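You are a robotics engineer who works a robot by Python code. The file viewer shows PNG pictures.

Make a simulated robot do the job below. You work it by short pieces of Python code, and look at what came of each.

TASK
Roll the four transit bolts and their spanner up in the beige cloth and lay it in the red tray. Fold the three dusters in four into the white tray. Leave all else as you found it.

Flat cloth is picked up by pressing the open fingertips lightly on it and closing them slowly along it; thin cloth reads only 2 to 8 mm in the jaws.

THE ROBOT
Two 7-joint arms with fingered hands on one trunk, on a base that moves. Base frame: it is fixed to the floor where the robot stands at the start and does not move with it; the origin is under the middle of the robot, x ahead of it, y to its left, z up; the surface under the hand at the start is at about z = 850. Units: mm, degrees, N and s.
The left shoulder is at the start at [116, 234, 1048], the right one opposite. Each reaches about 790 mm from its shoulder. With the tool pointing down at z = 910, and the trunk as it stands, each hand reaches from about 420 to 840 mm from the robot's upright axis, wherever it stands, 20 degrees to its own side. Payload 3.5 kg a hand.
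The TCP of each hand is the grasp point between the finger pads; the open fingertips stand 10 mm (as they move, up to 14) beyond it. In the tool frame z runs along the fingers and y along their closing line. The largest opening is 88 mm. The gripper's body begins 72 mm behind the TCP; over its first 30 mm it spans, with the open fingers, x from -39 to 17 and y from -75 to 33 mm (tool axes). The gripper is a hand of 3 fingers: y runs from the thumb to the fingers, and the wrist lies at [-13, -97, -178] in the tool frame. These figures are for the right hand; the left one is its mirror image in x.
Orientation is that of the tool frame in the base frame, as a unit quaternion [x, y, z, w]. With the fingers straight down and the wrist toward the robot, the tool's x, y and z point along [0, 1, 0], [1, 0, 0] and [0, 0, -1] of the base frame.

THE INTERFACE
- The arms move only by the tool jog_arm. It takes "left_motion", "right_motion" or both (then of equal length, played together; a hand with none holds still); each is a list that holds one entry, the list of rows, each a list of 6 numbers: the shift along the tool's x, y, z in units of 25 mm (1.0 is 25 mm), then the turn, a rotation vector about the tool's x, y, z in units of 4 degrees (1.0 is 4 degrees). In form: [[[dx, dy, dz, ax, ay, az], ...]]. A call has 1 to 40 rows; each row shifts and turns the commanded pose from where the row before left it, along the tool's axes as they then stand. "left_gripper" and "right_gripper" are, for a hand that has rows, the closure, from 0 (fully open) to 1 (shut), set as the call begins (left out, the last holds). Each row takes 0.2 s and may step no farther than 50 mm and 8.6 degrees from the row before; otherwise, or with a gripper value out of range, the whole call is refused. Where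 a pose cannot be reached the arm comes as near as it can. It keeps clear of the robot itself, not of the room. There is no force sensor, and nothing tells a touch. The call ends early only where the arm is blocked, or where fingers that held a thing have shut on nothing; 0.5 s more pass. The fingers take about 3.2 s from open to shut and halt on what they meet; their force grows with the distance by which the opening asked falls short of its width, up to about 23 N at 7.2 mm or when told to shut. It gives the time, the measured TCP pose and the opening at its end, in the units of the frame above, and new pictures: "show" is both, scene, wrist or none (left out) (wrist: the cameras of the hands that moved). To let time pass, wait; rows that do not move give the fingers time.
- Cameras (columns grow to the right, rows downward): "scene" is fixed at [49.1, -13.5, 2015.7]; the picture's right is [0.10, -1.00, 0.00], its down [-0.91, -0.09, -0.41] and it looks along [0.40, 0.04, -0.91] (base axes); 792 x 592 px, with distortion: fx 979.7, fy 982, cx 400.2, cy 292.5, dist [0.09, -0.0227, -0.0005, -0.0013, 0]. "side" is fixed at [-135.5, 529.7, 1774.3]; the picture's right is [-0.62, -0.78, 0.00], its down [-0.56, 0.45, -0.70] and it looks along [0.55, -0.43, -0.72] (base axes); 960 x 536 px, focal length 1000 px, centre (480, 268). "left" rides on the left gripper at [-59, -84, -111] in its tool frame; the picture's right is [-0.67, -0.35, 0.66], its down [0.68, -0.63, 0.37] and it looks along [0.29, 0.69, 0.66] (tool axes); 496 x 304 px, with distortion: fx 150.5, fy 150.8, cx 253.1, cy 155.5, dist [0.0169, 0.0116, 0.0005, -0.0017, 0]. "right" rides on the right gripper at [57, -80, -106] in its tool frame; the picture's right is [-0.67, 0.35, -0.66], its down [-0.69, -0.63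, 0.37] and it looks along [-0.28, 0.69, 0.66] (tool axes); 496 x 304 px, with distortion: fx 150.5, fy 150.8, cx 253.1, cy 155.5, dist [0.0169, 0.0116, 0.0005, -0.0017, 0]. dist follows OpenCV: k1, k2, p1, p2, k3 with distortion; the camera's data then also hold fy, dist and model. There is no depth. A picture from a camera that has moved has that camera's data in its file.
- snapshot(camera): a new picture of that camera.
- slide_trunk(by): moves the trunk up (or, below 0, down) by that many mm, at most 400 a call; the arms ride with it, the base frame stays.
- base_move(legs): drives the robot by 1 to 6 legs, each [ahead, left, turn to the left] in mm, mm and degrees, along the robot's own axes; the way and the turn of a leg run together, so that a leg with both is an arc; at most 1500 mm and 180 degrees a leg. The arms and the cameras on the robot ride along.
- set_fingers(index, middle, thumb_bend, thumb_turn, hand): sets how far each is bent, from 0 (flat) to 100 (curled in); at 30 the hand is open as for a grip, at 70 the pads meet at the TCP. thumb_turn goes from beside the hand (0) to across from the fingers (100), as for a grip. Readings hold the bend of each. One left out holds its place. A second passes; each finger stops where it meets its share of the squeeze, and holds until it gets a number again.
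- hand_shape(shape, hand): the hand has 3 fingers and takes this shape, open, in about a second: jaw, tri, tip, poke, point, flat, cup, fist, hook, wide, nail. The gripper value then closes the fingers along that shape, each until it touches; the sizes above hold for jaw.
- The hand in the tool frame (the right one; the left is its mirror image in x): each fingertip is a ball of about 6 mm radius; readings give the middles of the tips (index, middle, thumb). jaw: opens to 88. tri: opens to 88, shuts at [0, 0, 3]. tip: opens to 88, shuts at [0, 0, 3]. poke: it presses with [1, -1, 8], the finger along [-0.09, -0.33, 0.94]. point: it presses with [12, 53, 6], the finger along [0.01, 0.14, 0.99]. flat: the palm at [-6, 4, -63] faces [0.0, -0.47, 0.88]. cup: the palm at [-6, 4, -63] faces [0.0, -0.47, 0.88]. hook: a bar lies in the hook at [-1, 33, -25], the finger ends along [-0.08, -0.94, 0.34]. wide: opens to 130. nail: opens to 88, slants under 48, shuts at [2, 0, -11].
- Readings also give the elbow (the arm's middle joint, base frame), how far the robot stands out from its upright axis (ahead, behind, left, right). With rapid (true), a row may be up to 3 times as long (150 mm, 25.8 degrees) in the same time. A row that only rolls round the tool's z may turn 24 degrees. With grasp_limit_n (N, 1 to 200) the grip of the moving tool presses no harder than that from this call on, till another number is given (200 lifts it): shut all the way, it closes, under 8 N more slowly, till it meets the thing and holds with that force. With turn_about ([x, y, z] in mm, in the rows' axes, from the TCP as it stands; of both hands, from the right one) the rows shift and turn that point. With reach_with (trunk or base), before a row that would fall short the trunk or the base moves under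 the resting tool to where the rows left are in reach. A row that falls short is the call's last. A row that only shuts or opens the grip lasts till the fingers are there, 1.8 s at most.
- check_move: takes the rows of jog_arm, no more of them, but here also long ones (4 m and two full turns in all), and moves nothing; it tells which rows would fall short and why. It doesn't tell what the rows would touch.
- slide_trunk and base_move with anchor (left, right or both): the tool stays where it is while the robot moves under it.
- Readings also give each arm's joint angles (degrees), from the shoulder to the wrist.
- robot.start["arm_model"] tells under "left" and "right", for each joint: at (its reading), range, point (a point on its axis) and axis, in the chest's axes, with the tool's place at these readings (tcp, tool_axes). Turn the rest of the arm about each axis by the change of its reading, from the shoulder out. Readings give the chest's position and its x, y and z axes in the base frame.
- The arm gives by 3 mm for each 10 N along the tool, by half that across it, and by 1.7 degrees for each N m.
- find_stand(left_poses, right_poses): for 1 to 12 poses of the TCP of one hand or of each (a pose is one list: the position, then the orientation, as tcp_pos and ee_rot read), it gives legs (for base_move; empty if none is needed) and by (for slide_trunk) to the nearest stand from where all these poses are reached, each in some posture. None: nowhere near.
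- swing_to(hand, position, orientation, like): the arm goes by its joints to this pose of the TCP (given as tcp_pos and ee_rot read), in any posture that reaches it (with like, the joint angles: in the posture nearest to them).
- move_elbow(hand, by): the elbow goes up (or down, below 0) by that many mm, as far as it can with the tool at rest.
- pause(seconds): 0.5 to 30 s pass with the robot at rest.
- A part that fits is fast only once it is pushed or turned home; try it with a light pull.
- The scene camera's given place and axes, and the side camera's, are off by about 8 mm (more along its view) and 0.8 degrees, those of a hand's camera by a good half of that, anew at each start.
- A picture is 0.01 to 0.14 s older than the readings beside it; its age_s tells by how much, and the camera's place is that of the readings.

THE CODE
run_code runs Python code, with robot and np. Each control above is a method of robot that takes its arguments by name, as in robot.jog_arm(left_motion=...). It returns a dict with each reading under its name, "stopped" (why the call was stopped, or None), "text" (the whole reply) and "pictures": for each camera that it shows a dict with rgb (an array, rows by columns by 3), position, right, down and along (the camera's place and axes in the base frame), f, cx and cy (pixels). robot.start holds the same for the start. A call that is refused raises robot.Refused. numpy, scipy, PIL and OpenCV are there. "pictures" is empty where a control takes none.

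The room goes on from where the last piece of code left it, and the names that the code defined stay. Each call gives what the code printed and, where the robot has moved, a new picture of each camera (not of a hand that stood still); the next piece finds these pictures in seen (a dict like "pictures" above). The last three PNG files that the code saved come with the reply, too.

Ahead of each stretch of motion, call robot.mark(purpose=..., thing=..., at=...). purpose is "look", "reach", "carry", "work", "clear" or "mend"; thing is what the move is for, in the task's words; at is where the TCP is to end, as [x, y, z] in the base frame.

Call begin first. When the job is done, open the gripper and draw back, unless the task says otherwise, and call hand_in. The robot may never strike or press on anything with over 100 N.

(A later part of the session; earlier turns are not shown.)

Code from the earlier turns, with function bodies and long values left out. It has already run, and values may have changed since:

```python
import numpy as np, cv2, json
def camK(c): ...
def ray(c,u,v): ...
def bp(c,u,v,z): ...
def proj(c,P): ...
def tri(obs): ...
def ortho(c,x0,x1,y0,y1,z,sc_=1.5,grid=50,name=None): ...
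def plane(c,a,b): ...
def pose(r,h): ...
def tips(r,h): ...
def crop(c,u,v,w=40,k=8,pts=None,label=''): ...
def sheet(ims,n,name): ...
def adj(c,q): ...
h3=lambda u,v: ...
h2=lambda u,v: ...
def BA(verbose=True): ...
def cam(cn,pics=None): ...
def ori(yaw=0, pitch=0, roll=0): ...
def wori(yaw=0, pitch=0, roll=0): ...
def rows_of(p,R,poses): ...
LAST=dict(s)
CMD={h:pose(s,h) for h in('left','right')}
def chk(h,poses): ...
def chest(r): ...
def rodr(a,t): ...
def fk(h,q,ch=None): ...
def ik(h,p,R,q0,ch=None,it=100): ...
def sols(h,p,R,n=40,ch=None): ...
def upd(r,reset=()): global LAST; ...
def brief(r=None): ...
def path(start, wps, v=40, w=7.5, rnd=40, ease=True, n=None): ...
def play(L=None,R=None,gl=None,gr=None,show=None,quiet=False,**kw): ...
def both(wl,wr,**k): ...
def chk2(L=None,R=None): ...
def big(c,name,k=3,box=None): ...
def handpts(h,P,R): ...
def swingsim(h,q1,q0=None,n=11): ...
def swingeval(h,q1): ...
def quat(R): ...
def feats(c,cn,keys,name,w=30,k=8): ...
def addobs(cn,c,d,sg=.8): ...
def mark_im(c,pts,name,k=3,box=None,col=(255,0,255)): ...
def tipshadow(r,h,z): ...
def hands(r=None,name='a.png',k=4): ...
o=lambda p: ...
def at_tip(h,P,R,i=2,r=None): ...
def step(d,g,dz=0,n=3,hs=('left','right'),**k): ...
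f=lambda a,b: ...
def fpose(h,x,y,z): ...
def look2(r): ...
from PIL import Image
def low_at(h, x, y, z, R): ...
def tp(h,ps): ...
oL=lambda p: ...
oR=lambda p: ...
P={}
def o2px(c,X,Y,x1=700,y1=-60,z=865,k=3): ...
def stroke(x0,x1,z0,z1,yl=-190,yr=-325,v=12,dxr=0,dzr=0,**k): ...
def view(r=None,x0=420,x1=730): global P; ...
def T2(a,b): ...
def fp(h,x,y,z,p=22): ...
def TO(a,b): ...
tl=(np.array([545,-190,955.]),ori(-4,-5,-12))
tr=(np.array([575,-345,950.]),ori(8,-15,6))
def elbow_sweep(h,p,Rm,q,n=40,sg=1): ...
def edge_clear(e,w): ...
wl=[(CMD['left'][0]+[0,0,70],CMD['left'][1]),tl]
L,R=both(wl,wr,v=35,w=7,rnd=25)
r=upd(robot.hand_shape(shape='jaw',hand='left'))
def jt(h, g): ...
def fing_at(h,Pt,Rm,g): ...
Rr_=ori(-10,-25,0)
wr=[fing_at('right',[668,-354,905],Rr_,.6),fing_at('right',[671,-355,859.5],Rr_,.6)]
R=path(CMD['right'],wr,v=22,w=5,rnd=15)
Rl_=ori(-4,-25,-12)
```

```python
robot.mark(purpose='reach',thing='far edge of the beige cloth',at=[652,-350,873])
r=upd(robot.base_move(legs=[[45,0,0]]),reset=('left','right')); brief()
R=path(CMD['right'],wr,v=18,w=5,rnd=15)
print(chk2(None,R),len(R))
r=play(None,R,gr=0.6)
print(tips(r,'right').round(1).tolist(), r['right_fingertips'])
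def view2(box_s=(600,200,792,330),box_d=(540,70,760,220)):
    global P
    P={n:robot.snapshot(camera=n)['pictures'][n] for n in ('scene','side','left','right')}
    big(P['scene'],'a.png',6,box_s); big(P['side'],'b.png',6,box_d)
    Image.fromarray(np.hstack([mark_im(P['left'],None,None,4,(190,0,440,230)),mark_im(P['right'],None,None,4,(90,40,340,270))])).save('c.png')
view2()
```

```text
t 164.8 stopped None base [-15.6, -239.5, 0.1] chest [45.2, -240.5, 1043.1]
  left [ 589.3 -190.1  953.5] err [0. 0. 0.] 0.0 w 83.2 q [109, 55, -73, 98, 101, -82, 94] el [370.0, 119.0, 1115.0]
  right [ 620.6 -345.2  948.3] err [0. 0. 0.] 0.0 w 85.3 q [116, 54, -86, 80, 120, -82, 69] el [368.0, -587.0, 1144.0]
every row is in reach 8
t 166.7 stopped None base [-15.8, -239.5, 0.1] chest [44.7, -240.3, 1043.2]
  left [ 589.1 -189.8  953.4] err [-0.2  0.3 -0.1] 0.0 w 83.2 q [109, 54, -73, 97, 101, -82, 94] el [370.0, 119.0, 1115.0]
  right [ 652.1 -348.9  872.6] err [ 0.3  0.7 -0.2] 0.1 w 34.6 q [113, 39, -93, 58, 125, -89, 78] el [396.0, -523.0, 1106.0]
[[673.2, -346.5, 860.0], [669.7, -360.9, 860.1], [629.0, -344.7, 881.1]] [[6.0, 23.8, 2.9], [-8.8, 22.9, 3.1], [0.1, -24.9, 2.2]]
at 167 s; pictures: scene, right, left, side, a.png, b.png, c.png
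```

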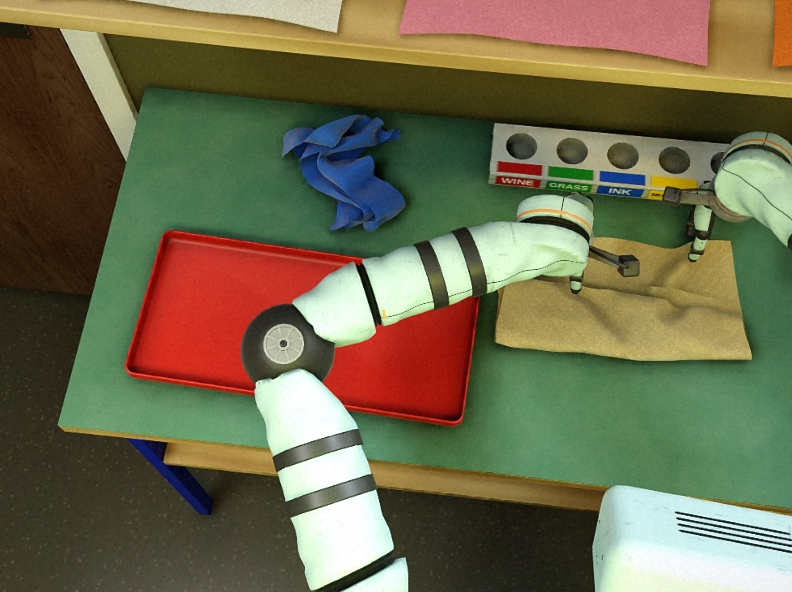

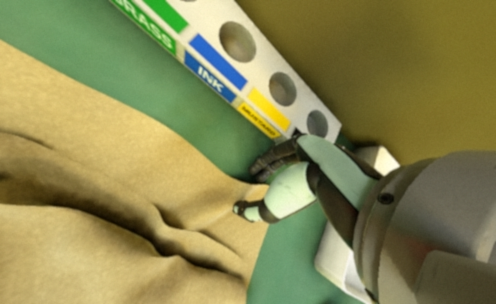

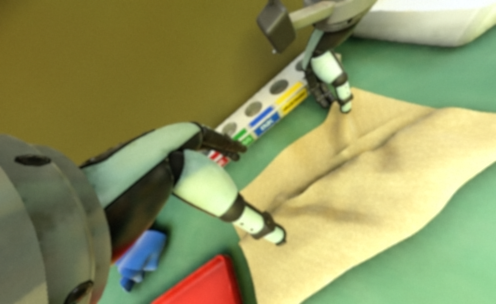

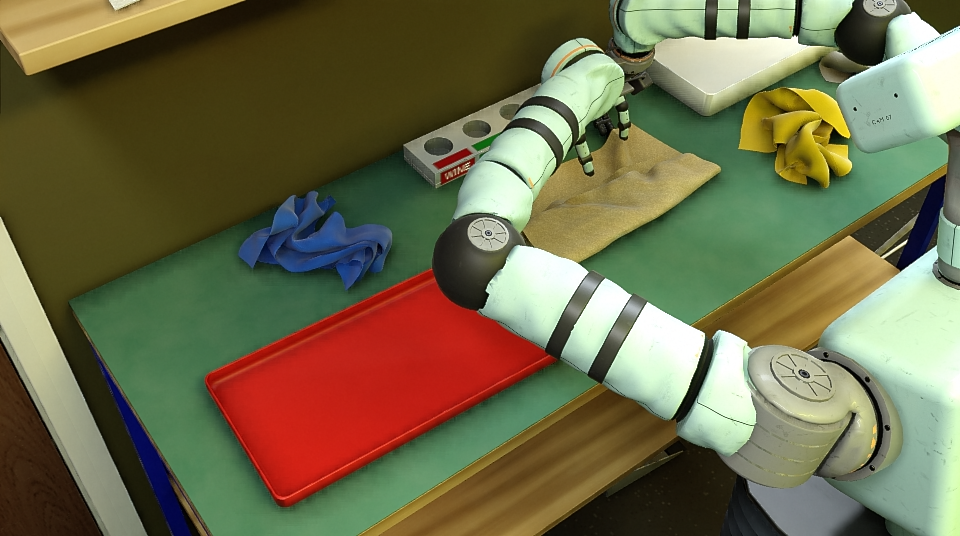

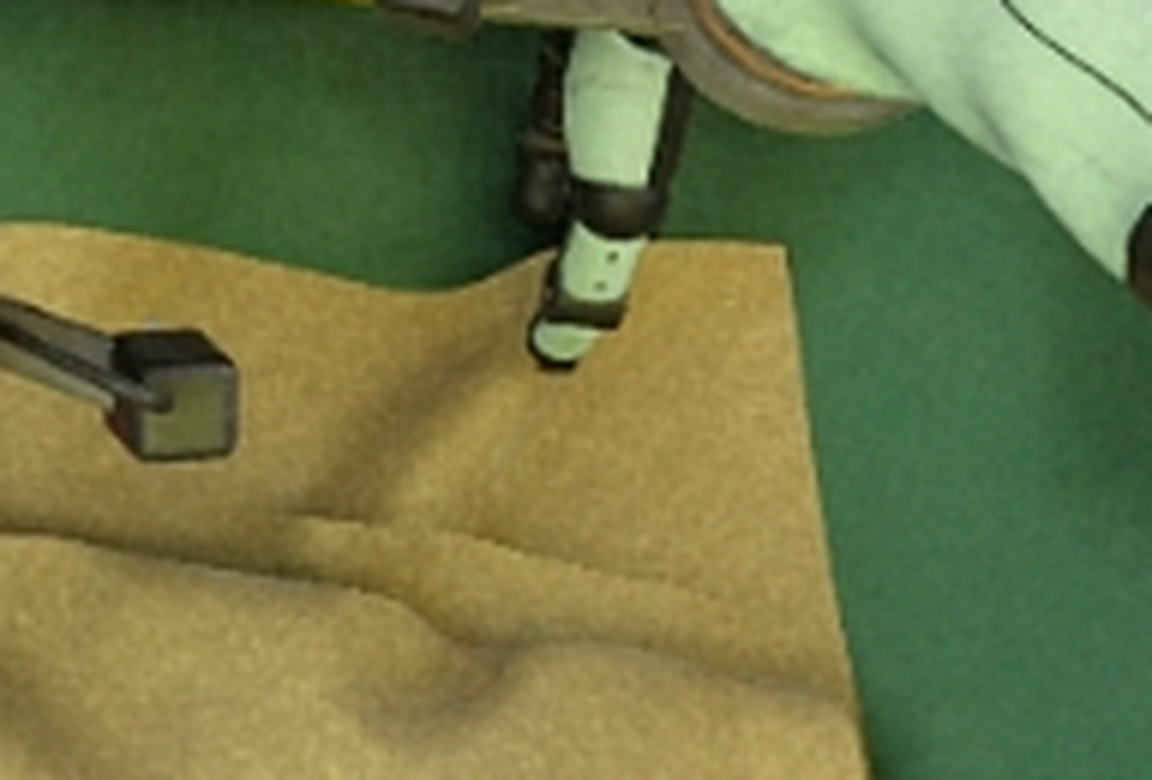

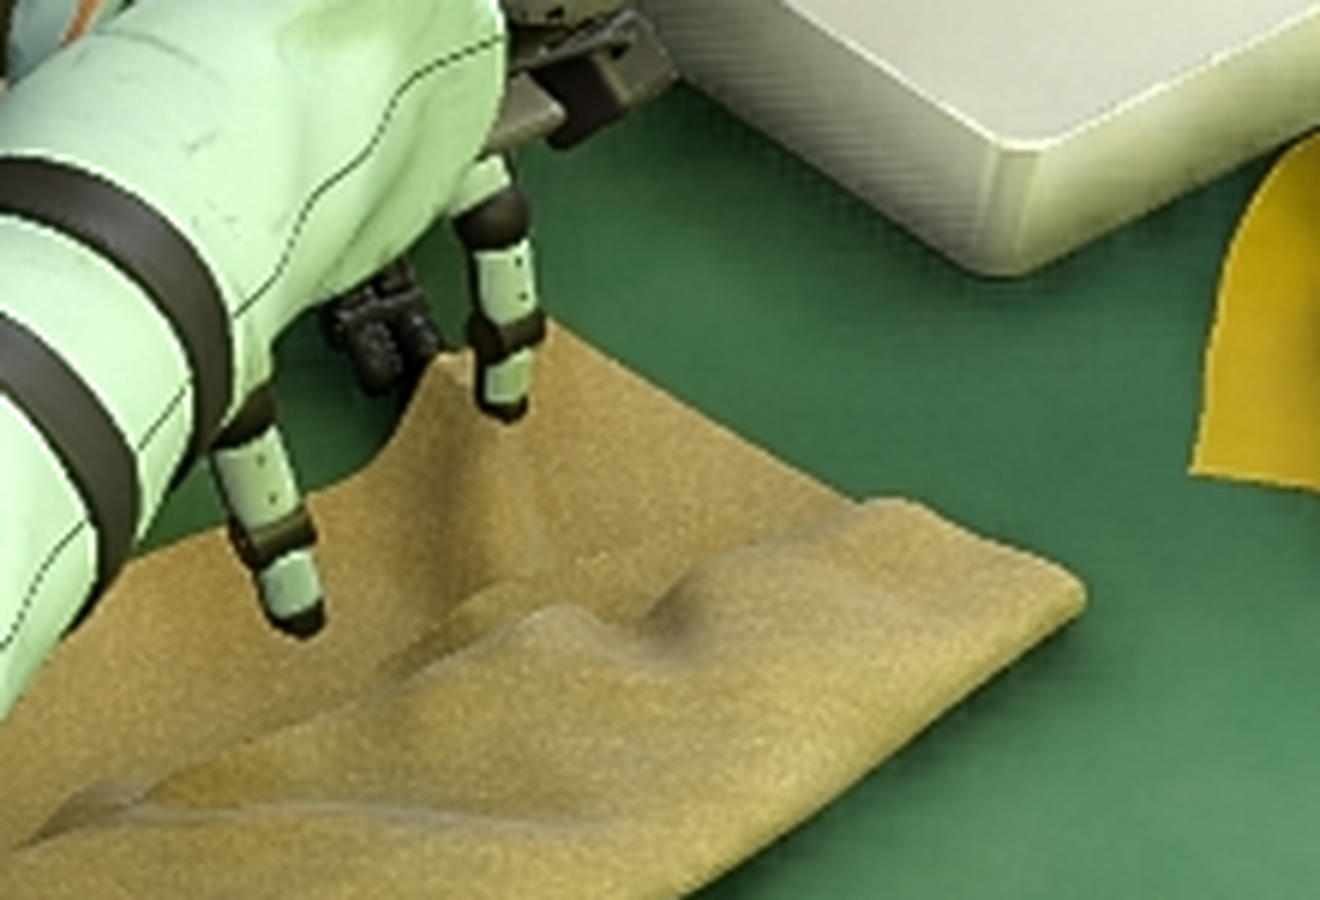

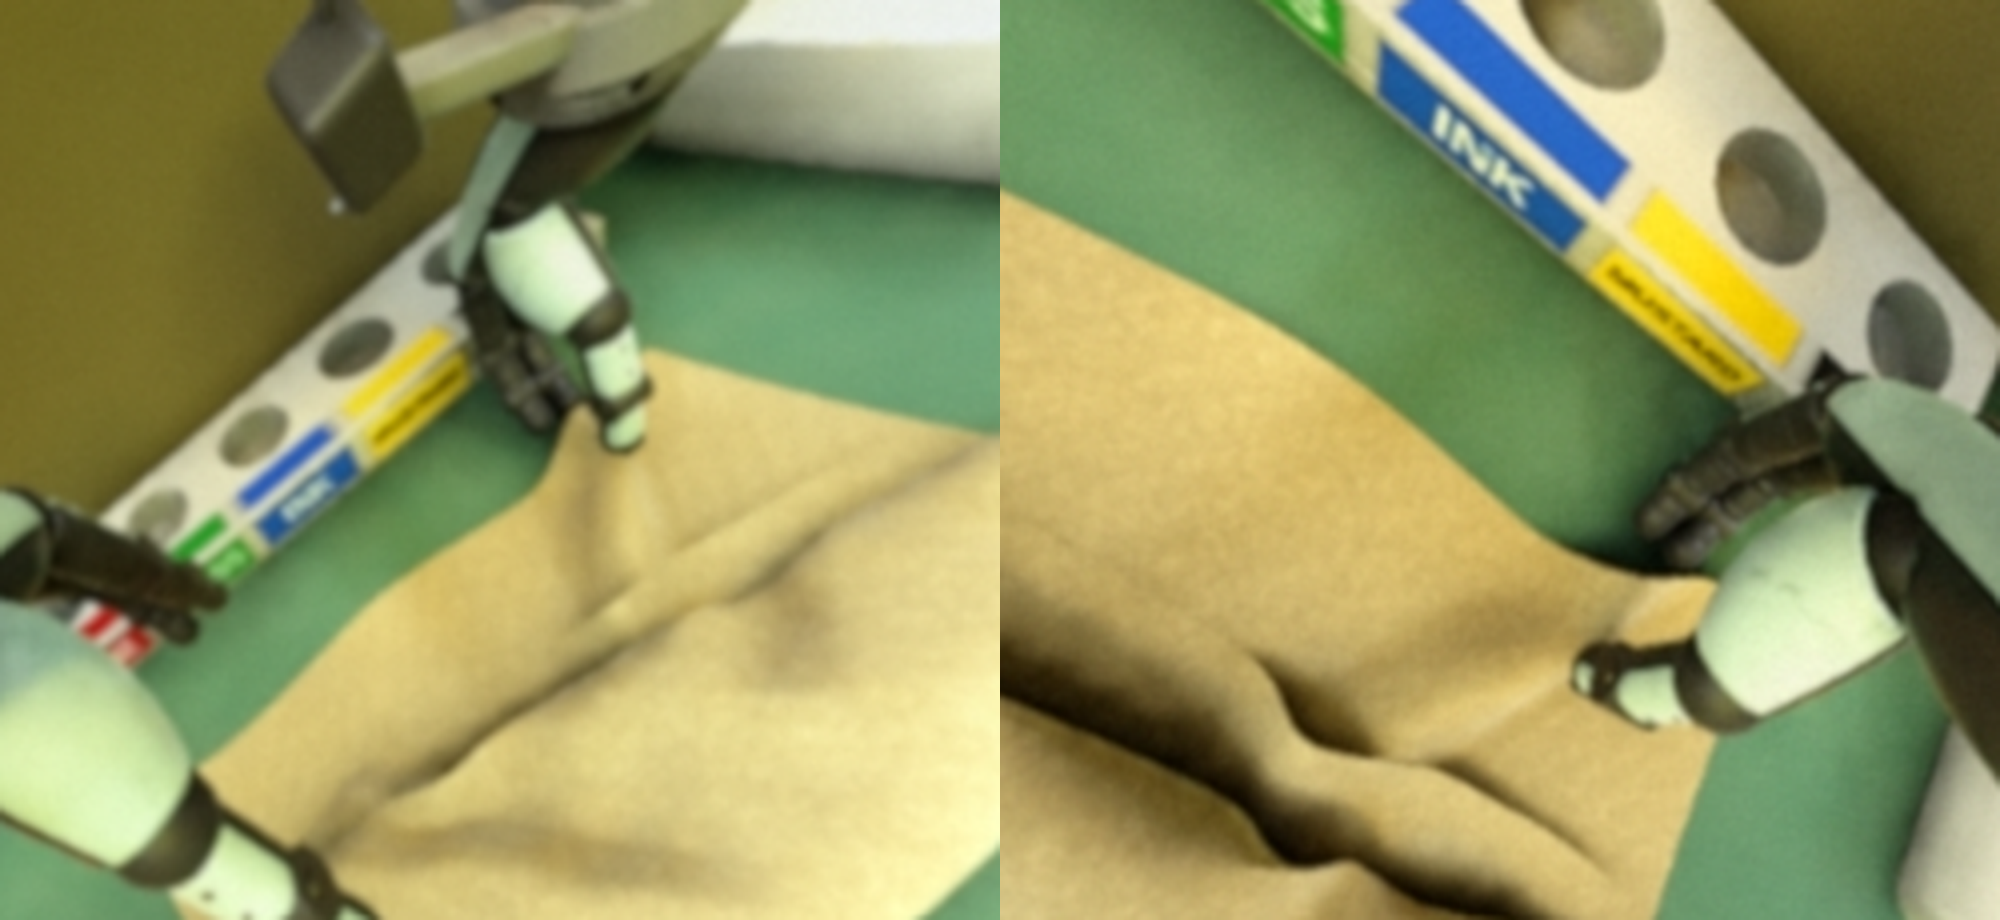

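```python
R=path(CMD['right'],[fing_at('right',[668,-354,857],Rr_,.6),fing_at('right',[650,-350,857],Rr_,.6)],v=7,rnd=2)
r=play(None,R)
print(tips(r,'right').round(1).tolist(), r['right_fingertips'])
view2()
```

```text
t 167.9 stopped None base [-15.8, -239.5, 0.1] chest [44.5, -240.3, 1043.2]
  left [ 589.1 -189.9  953.4] err [-0.2  0.2 -0.1] 0.0 w 83.2 q [109, 54, -73, 97, 101, -82, 94] el [370.0, 119.0, 1115.0]
  right [ 631.2 -343.8  870.2] err [ 0.4  0.8 -0.1] 0.2 w 35.1 q [113, 42, -94, 67, 123, -88, 84] el [392.0, -538.0, 1114.0]
[[652.3, -341.4, 857.6], [649.6, -355.8, 856.9], [608.1, -339.6, 878.7]] [[6.0, 23.8, 2.9], [-8.6, 23.9, 3.6], [0.1, -24.9, 2.2]]
at 168 s; pictures: scene, right, side, a.png, b.png, c.png
```

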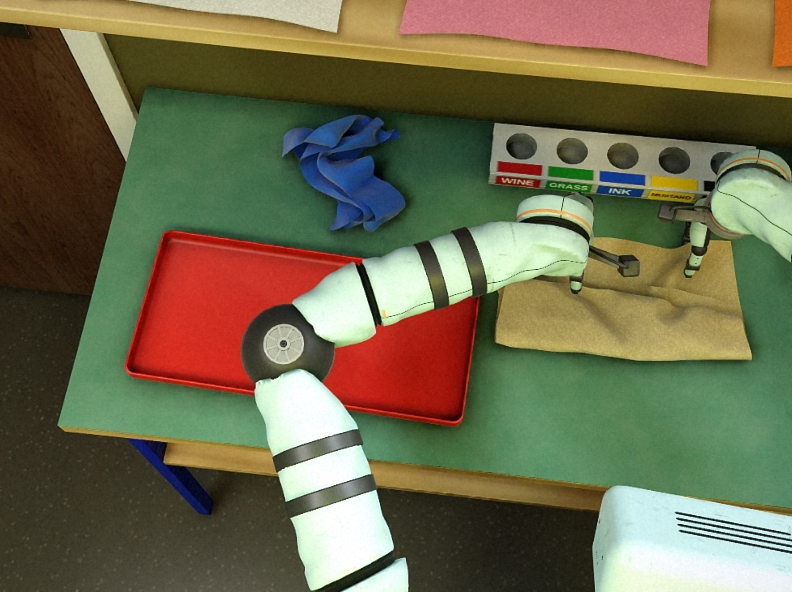

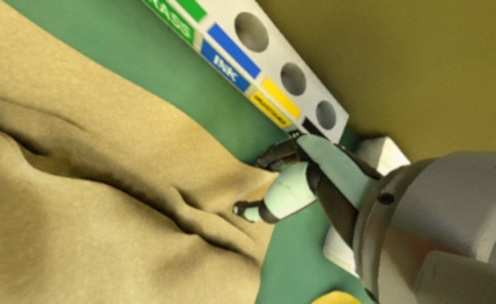

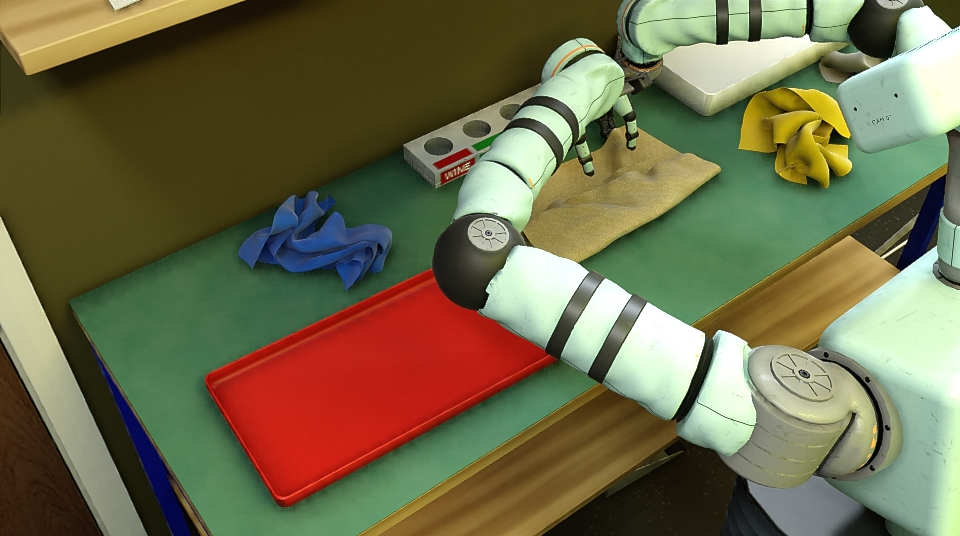

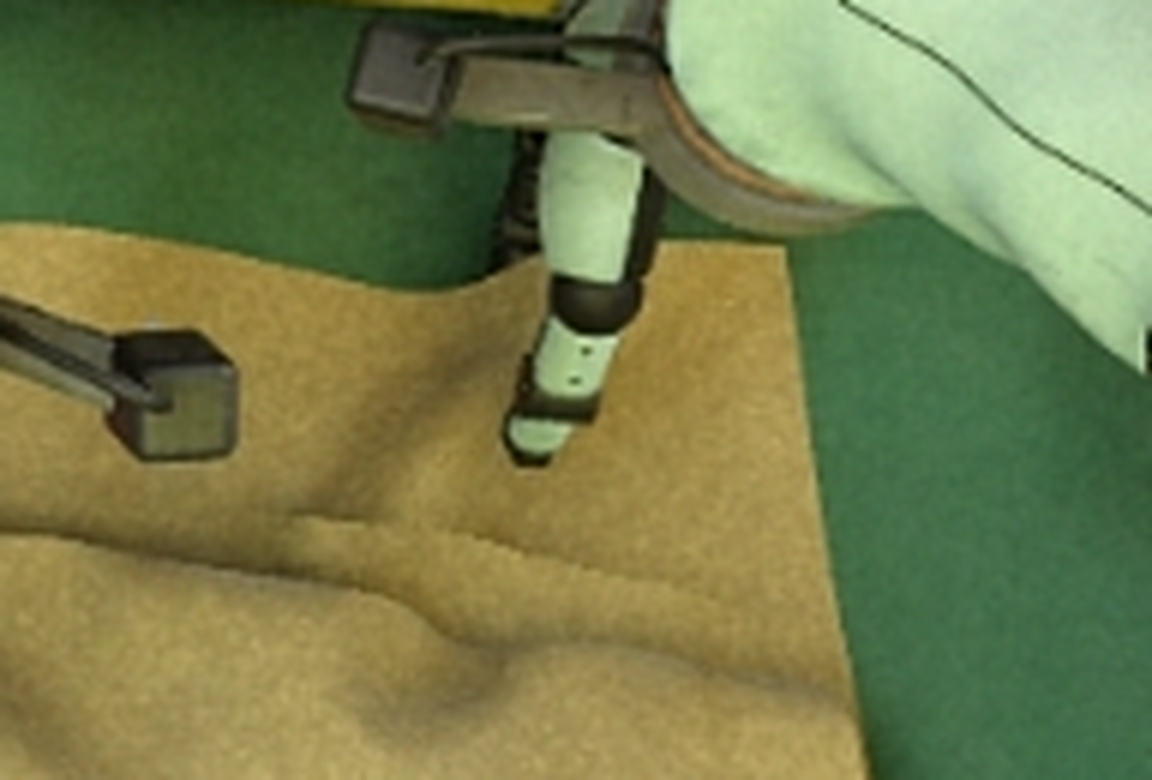

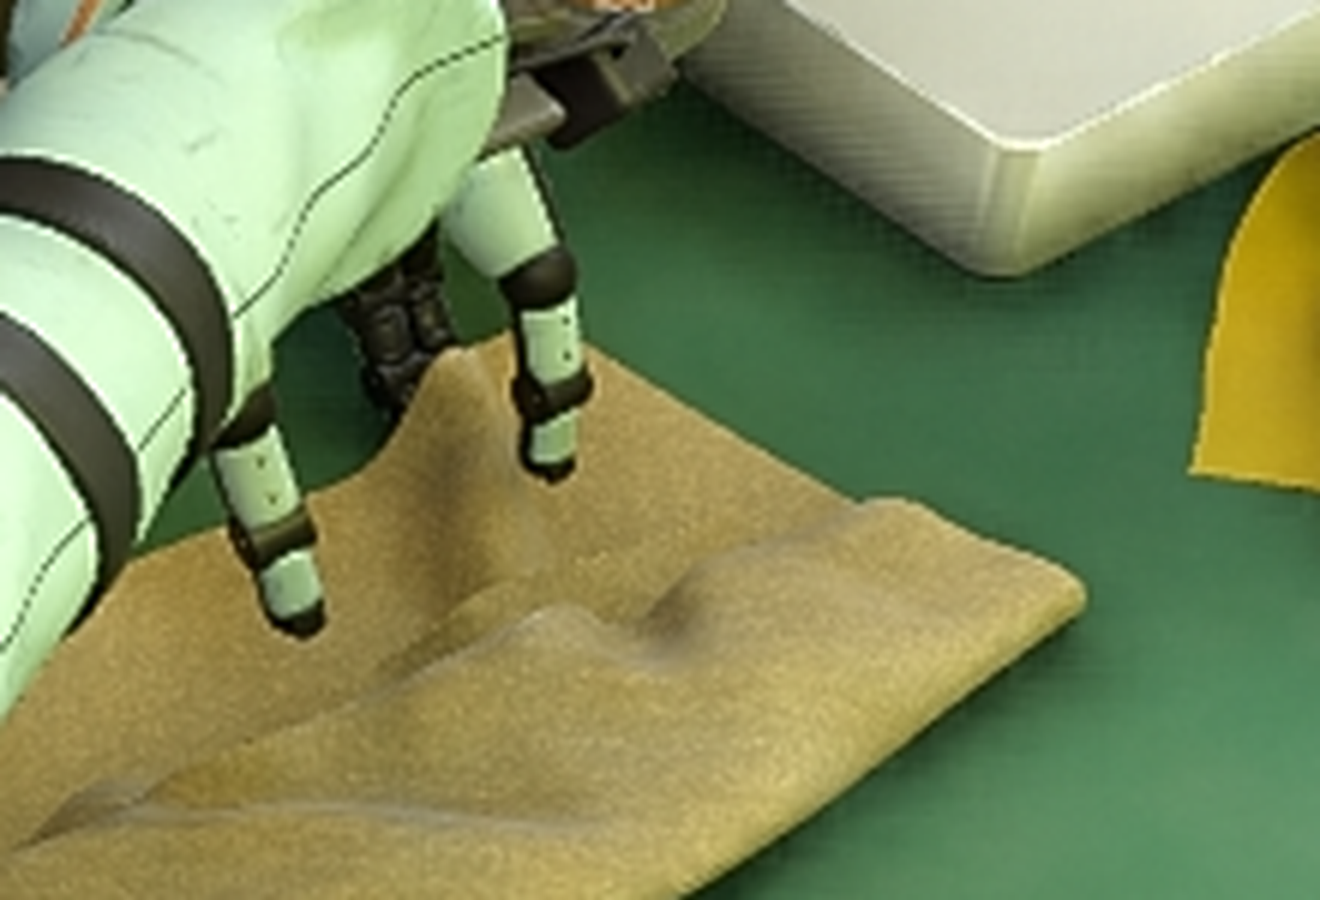

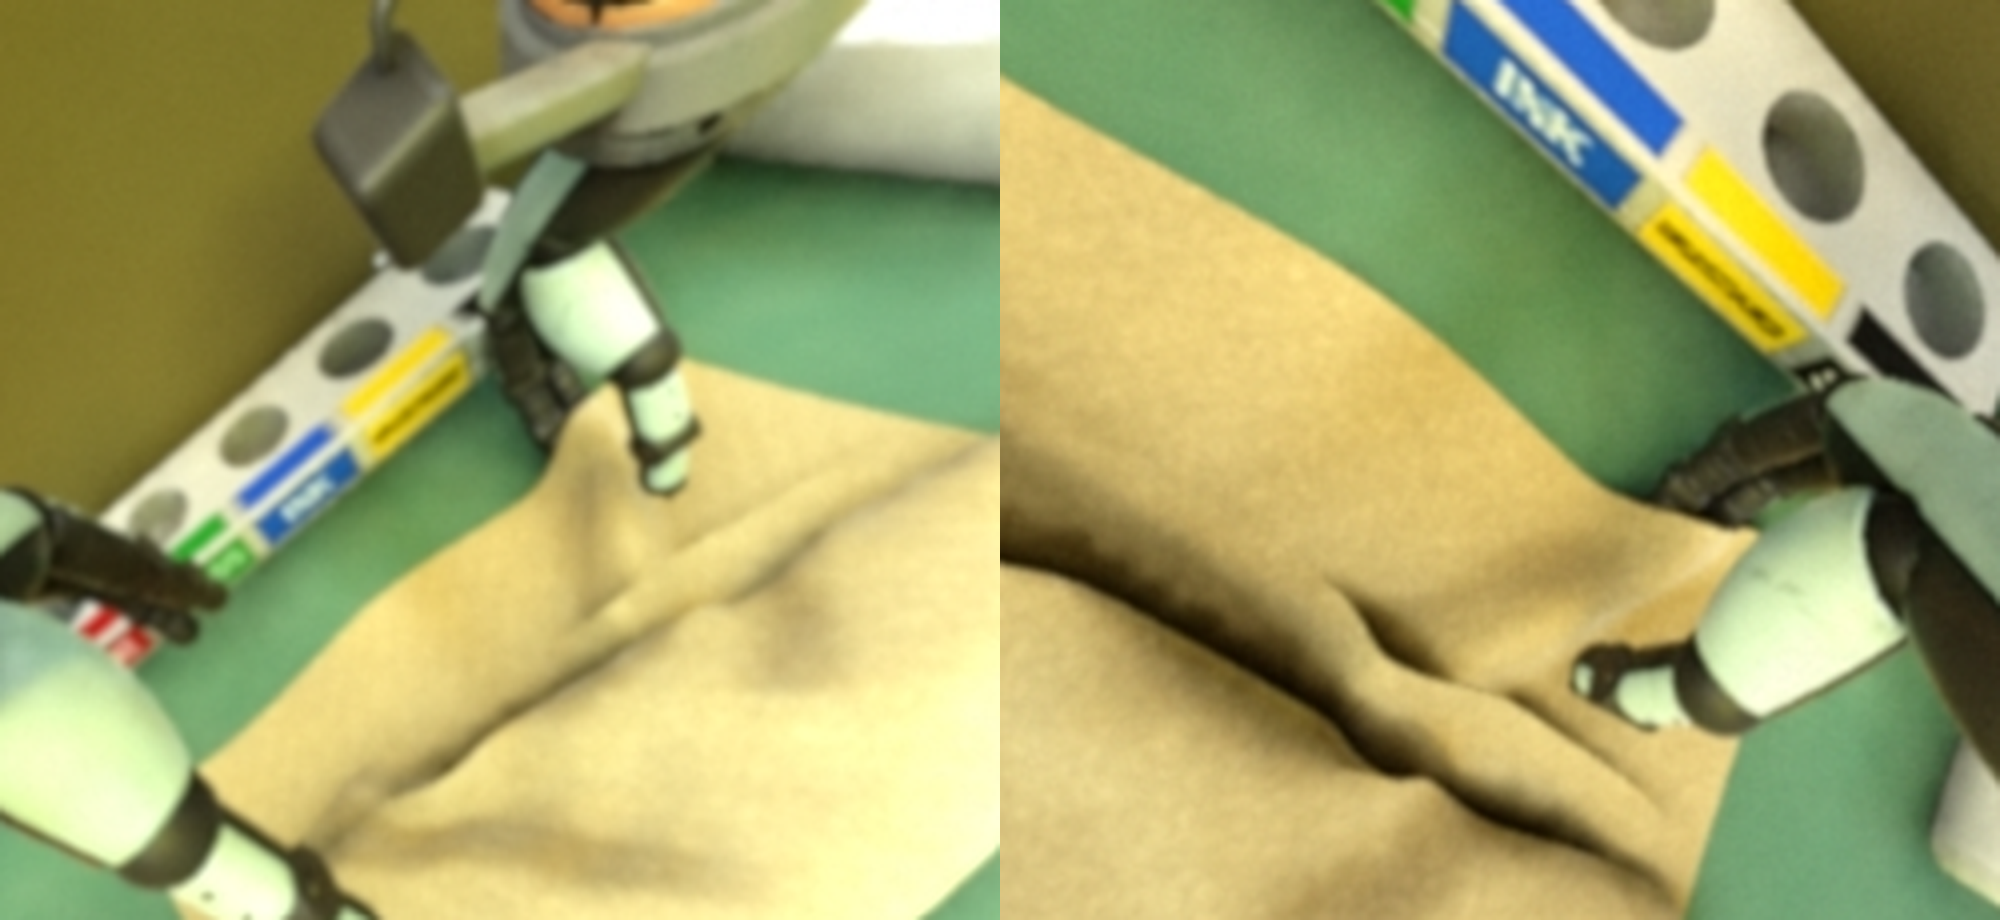

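```python
robot.mark(purpose='work',thing='beige cloth (bring the tail over the roll)',at=[600,-340,900])
R=path(CMD['right'],[fing_at('right',[640,-348,859],Rr_,.6),fing_at('right',[630,-346,871],Rr_,.6),fing_at('right',[620,-344,888],Rr_,.6)],v=8,rnd=5)
r=play(None,R)
print(tips(r,'right').round(1).tolist(), r['right_fingertips'])
view2()
```

```text
t 169.6 stopped None base [-15.8, -239.5, 0.1] chest [44.4, -240.3, 1043.2]
  left [ 589.1 -189.9  953.4] err [-0.2  0.2 -0.1] 0.0 w 83.2 q [109, 54, -73, 97, 101, -82, 94] el [370.0, 119.0, 1115.0]
  right [ 600.6 -338.8  901.2] err [-0.2 -0.2 -0.1] 0.3 w 35.1 q [118, 47, -94, 77, 126, -90, 90] el [381.0, -555.0, 1140.0]
[[621.7, -336.4, 888.6], [619.0, -350.7, 887.9], [577.4, -334.6, 909.6]] [[6.0, 23.8, 2.9], [-8.6, 23.9, 3.6], [0.1, -24.9, 2.2]]
at 170 s; pictures: scene, right, side, a.png, b.png, c.png
```

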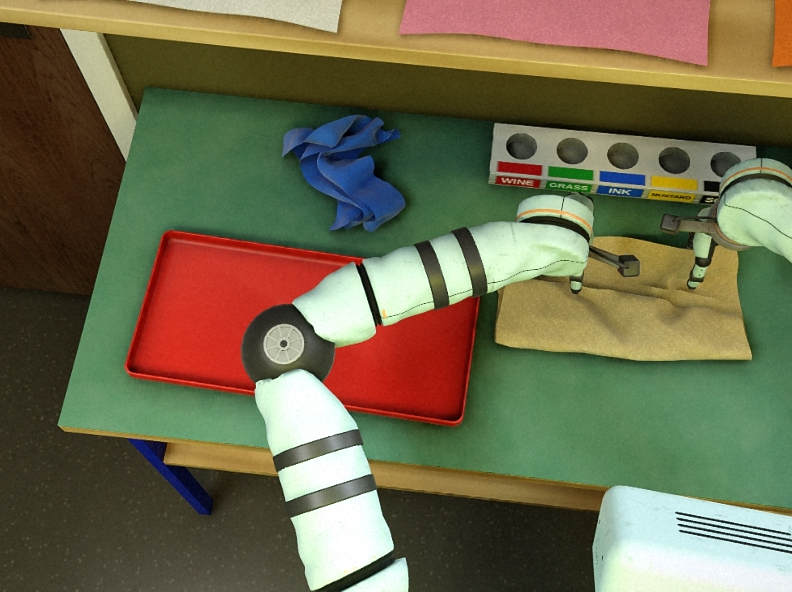

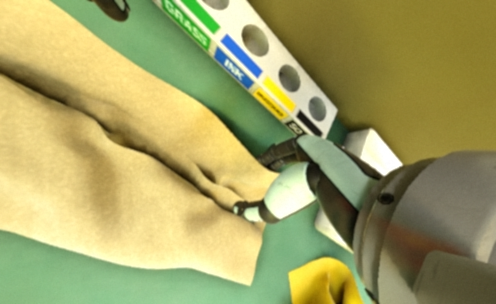

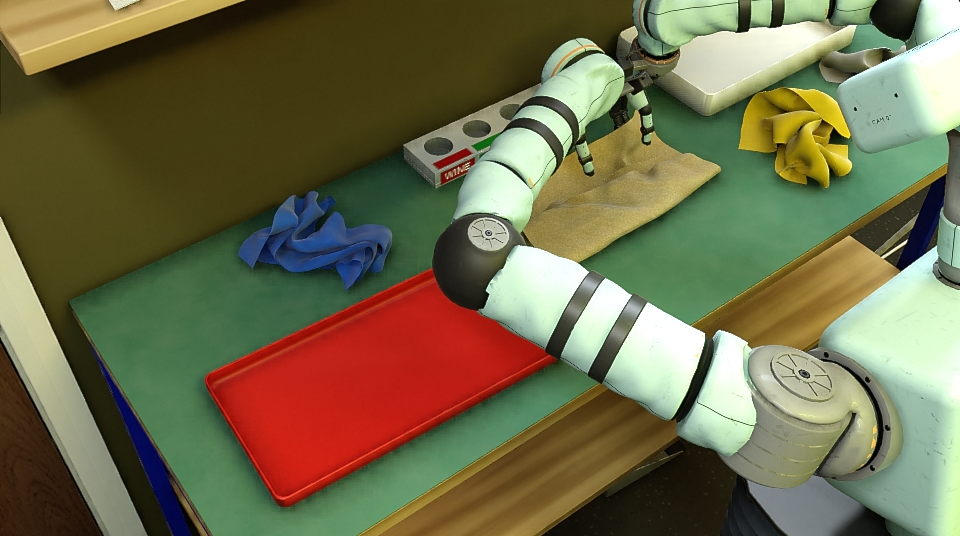

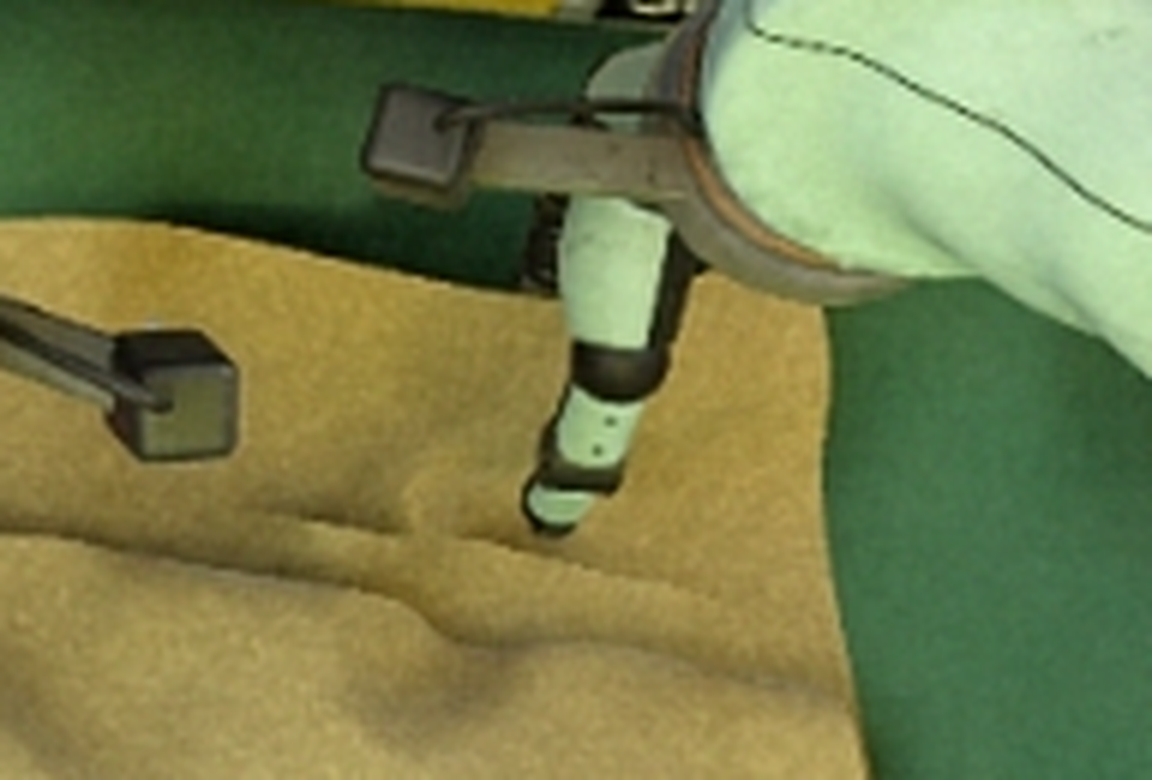

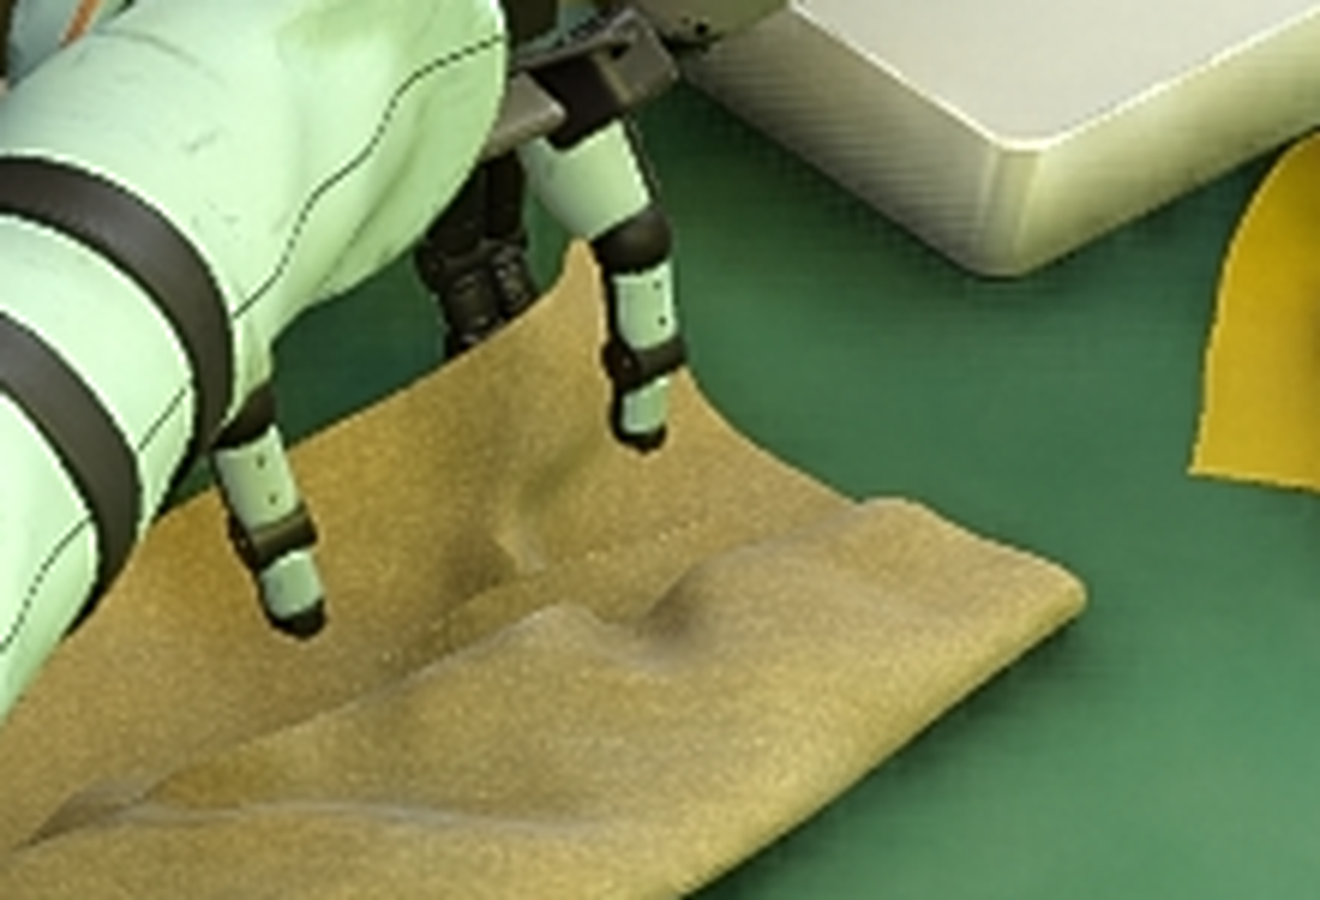

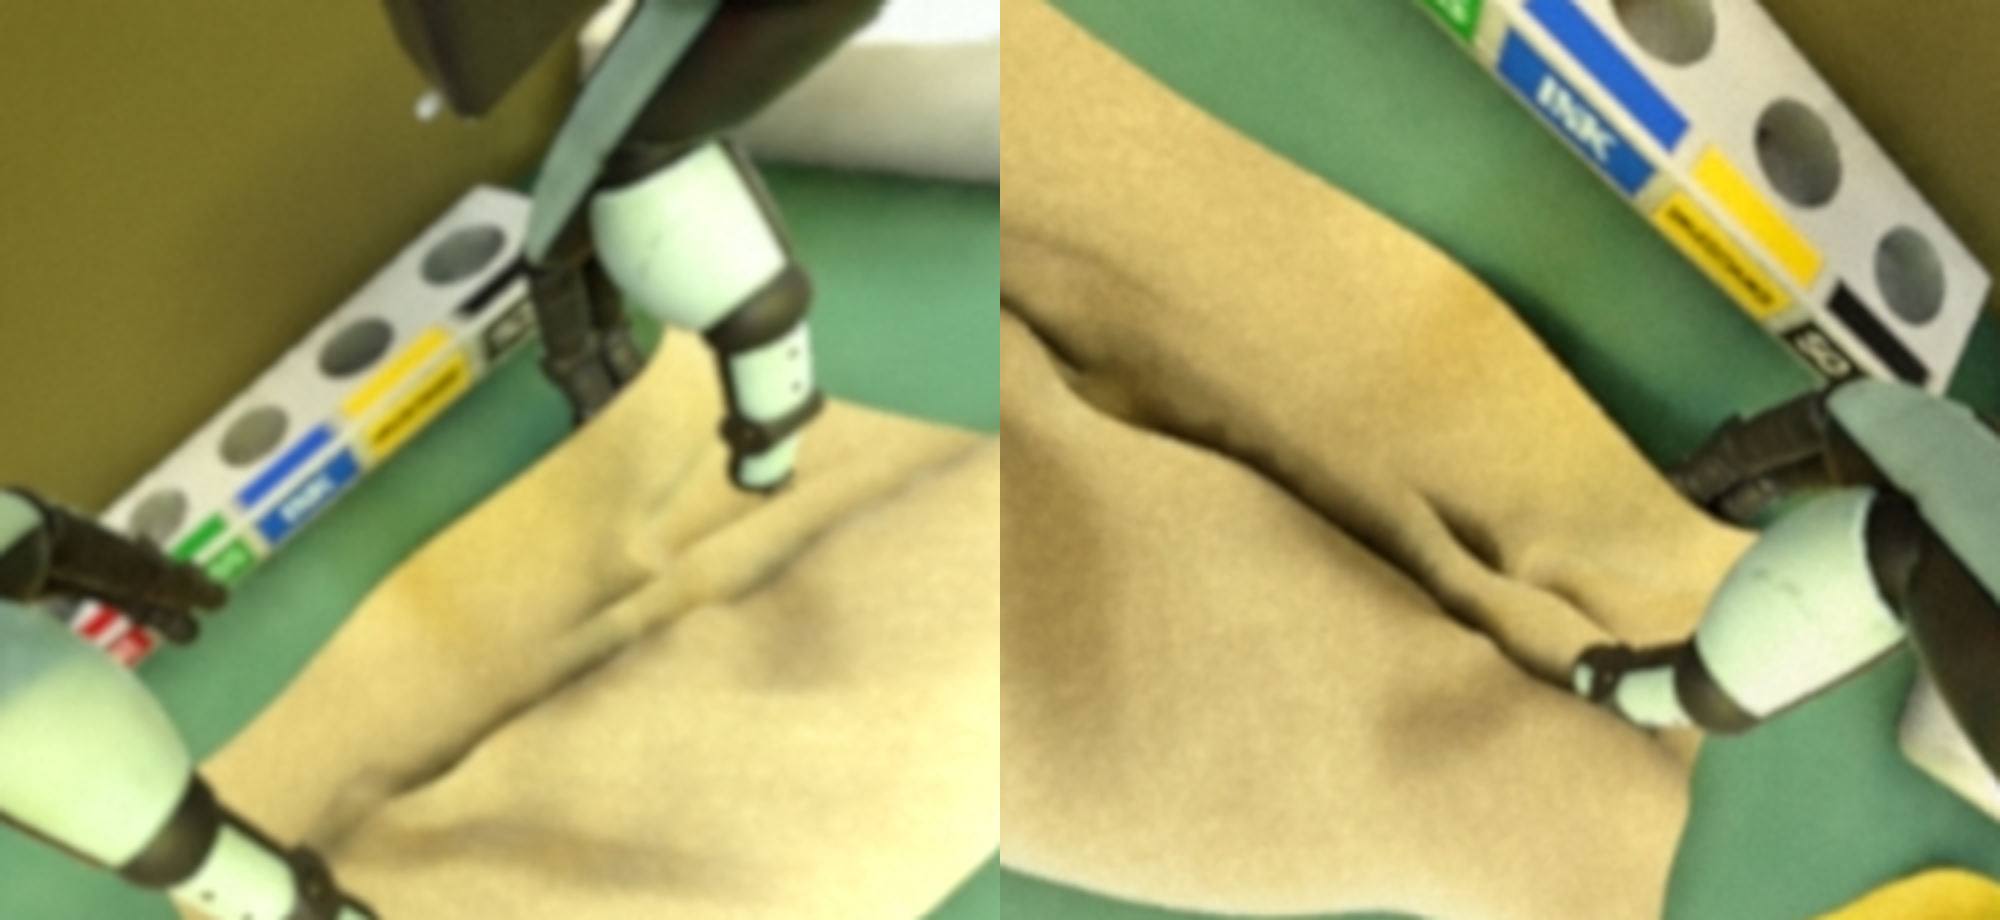

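```python
r=step(11,1.0,dz=3,n=7,hs=('right',))
view2()
```

```text
t 171.7 stopped None base [-15.8, -239.5, 0.1] chest [44.5, -240.3, 1043.2]
  left [ 589.1 -189.9  953.4] err [-0.2  0.2 -0.1] 0.0 w 83.2 q [109, 54, -73, 97, 101, -82, 94] el [370.0, 119.0, 1115.0]
  right [ 610.4 -339.9  899.4] err [-0.2  0.4 -0.2] 0.3 w 0.0 q [117, 46, -94, 74, 126, -90, 88] el [384.0, -549.0, 1135.0]
right [[612.1, -334.6, 896.8], [606.9, -349.6, 894.0], [599.7, -338.1, 899.0]]
at 172 s; pictures: scene, right, side, a.png, b.png, c.png
```

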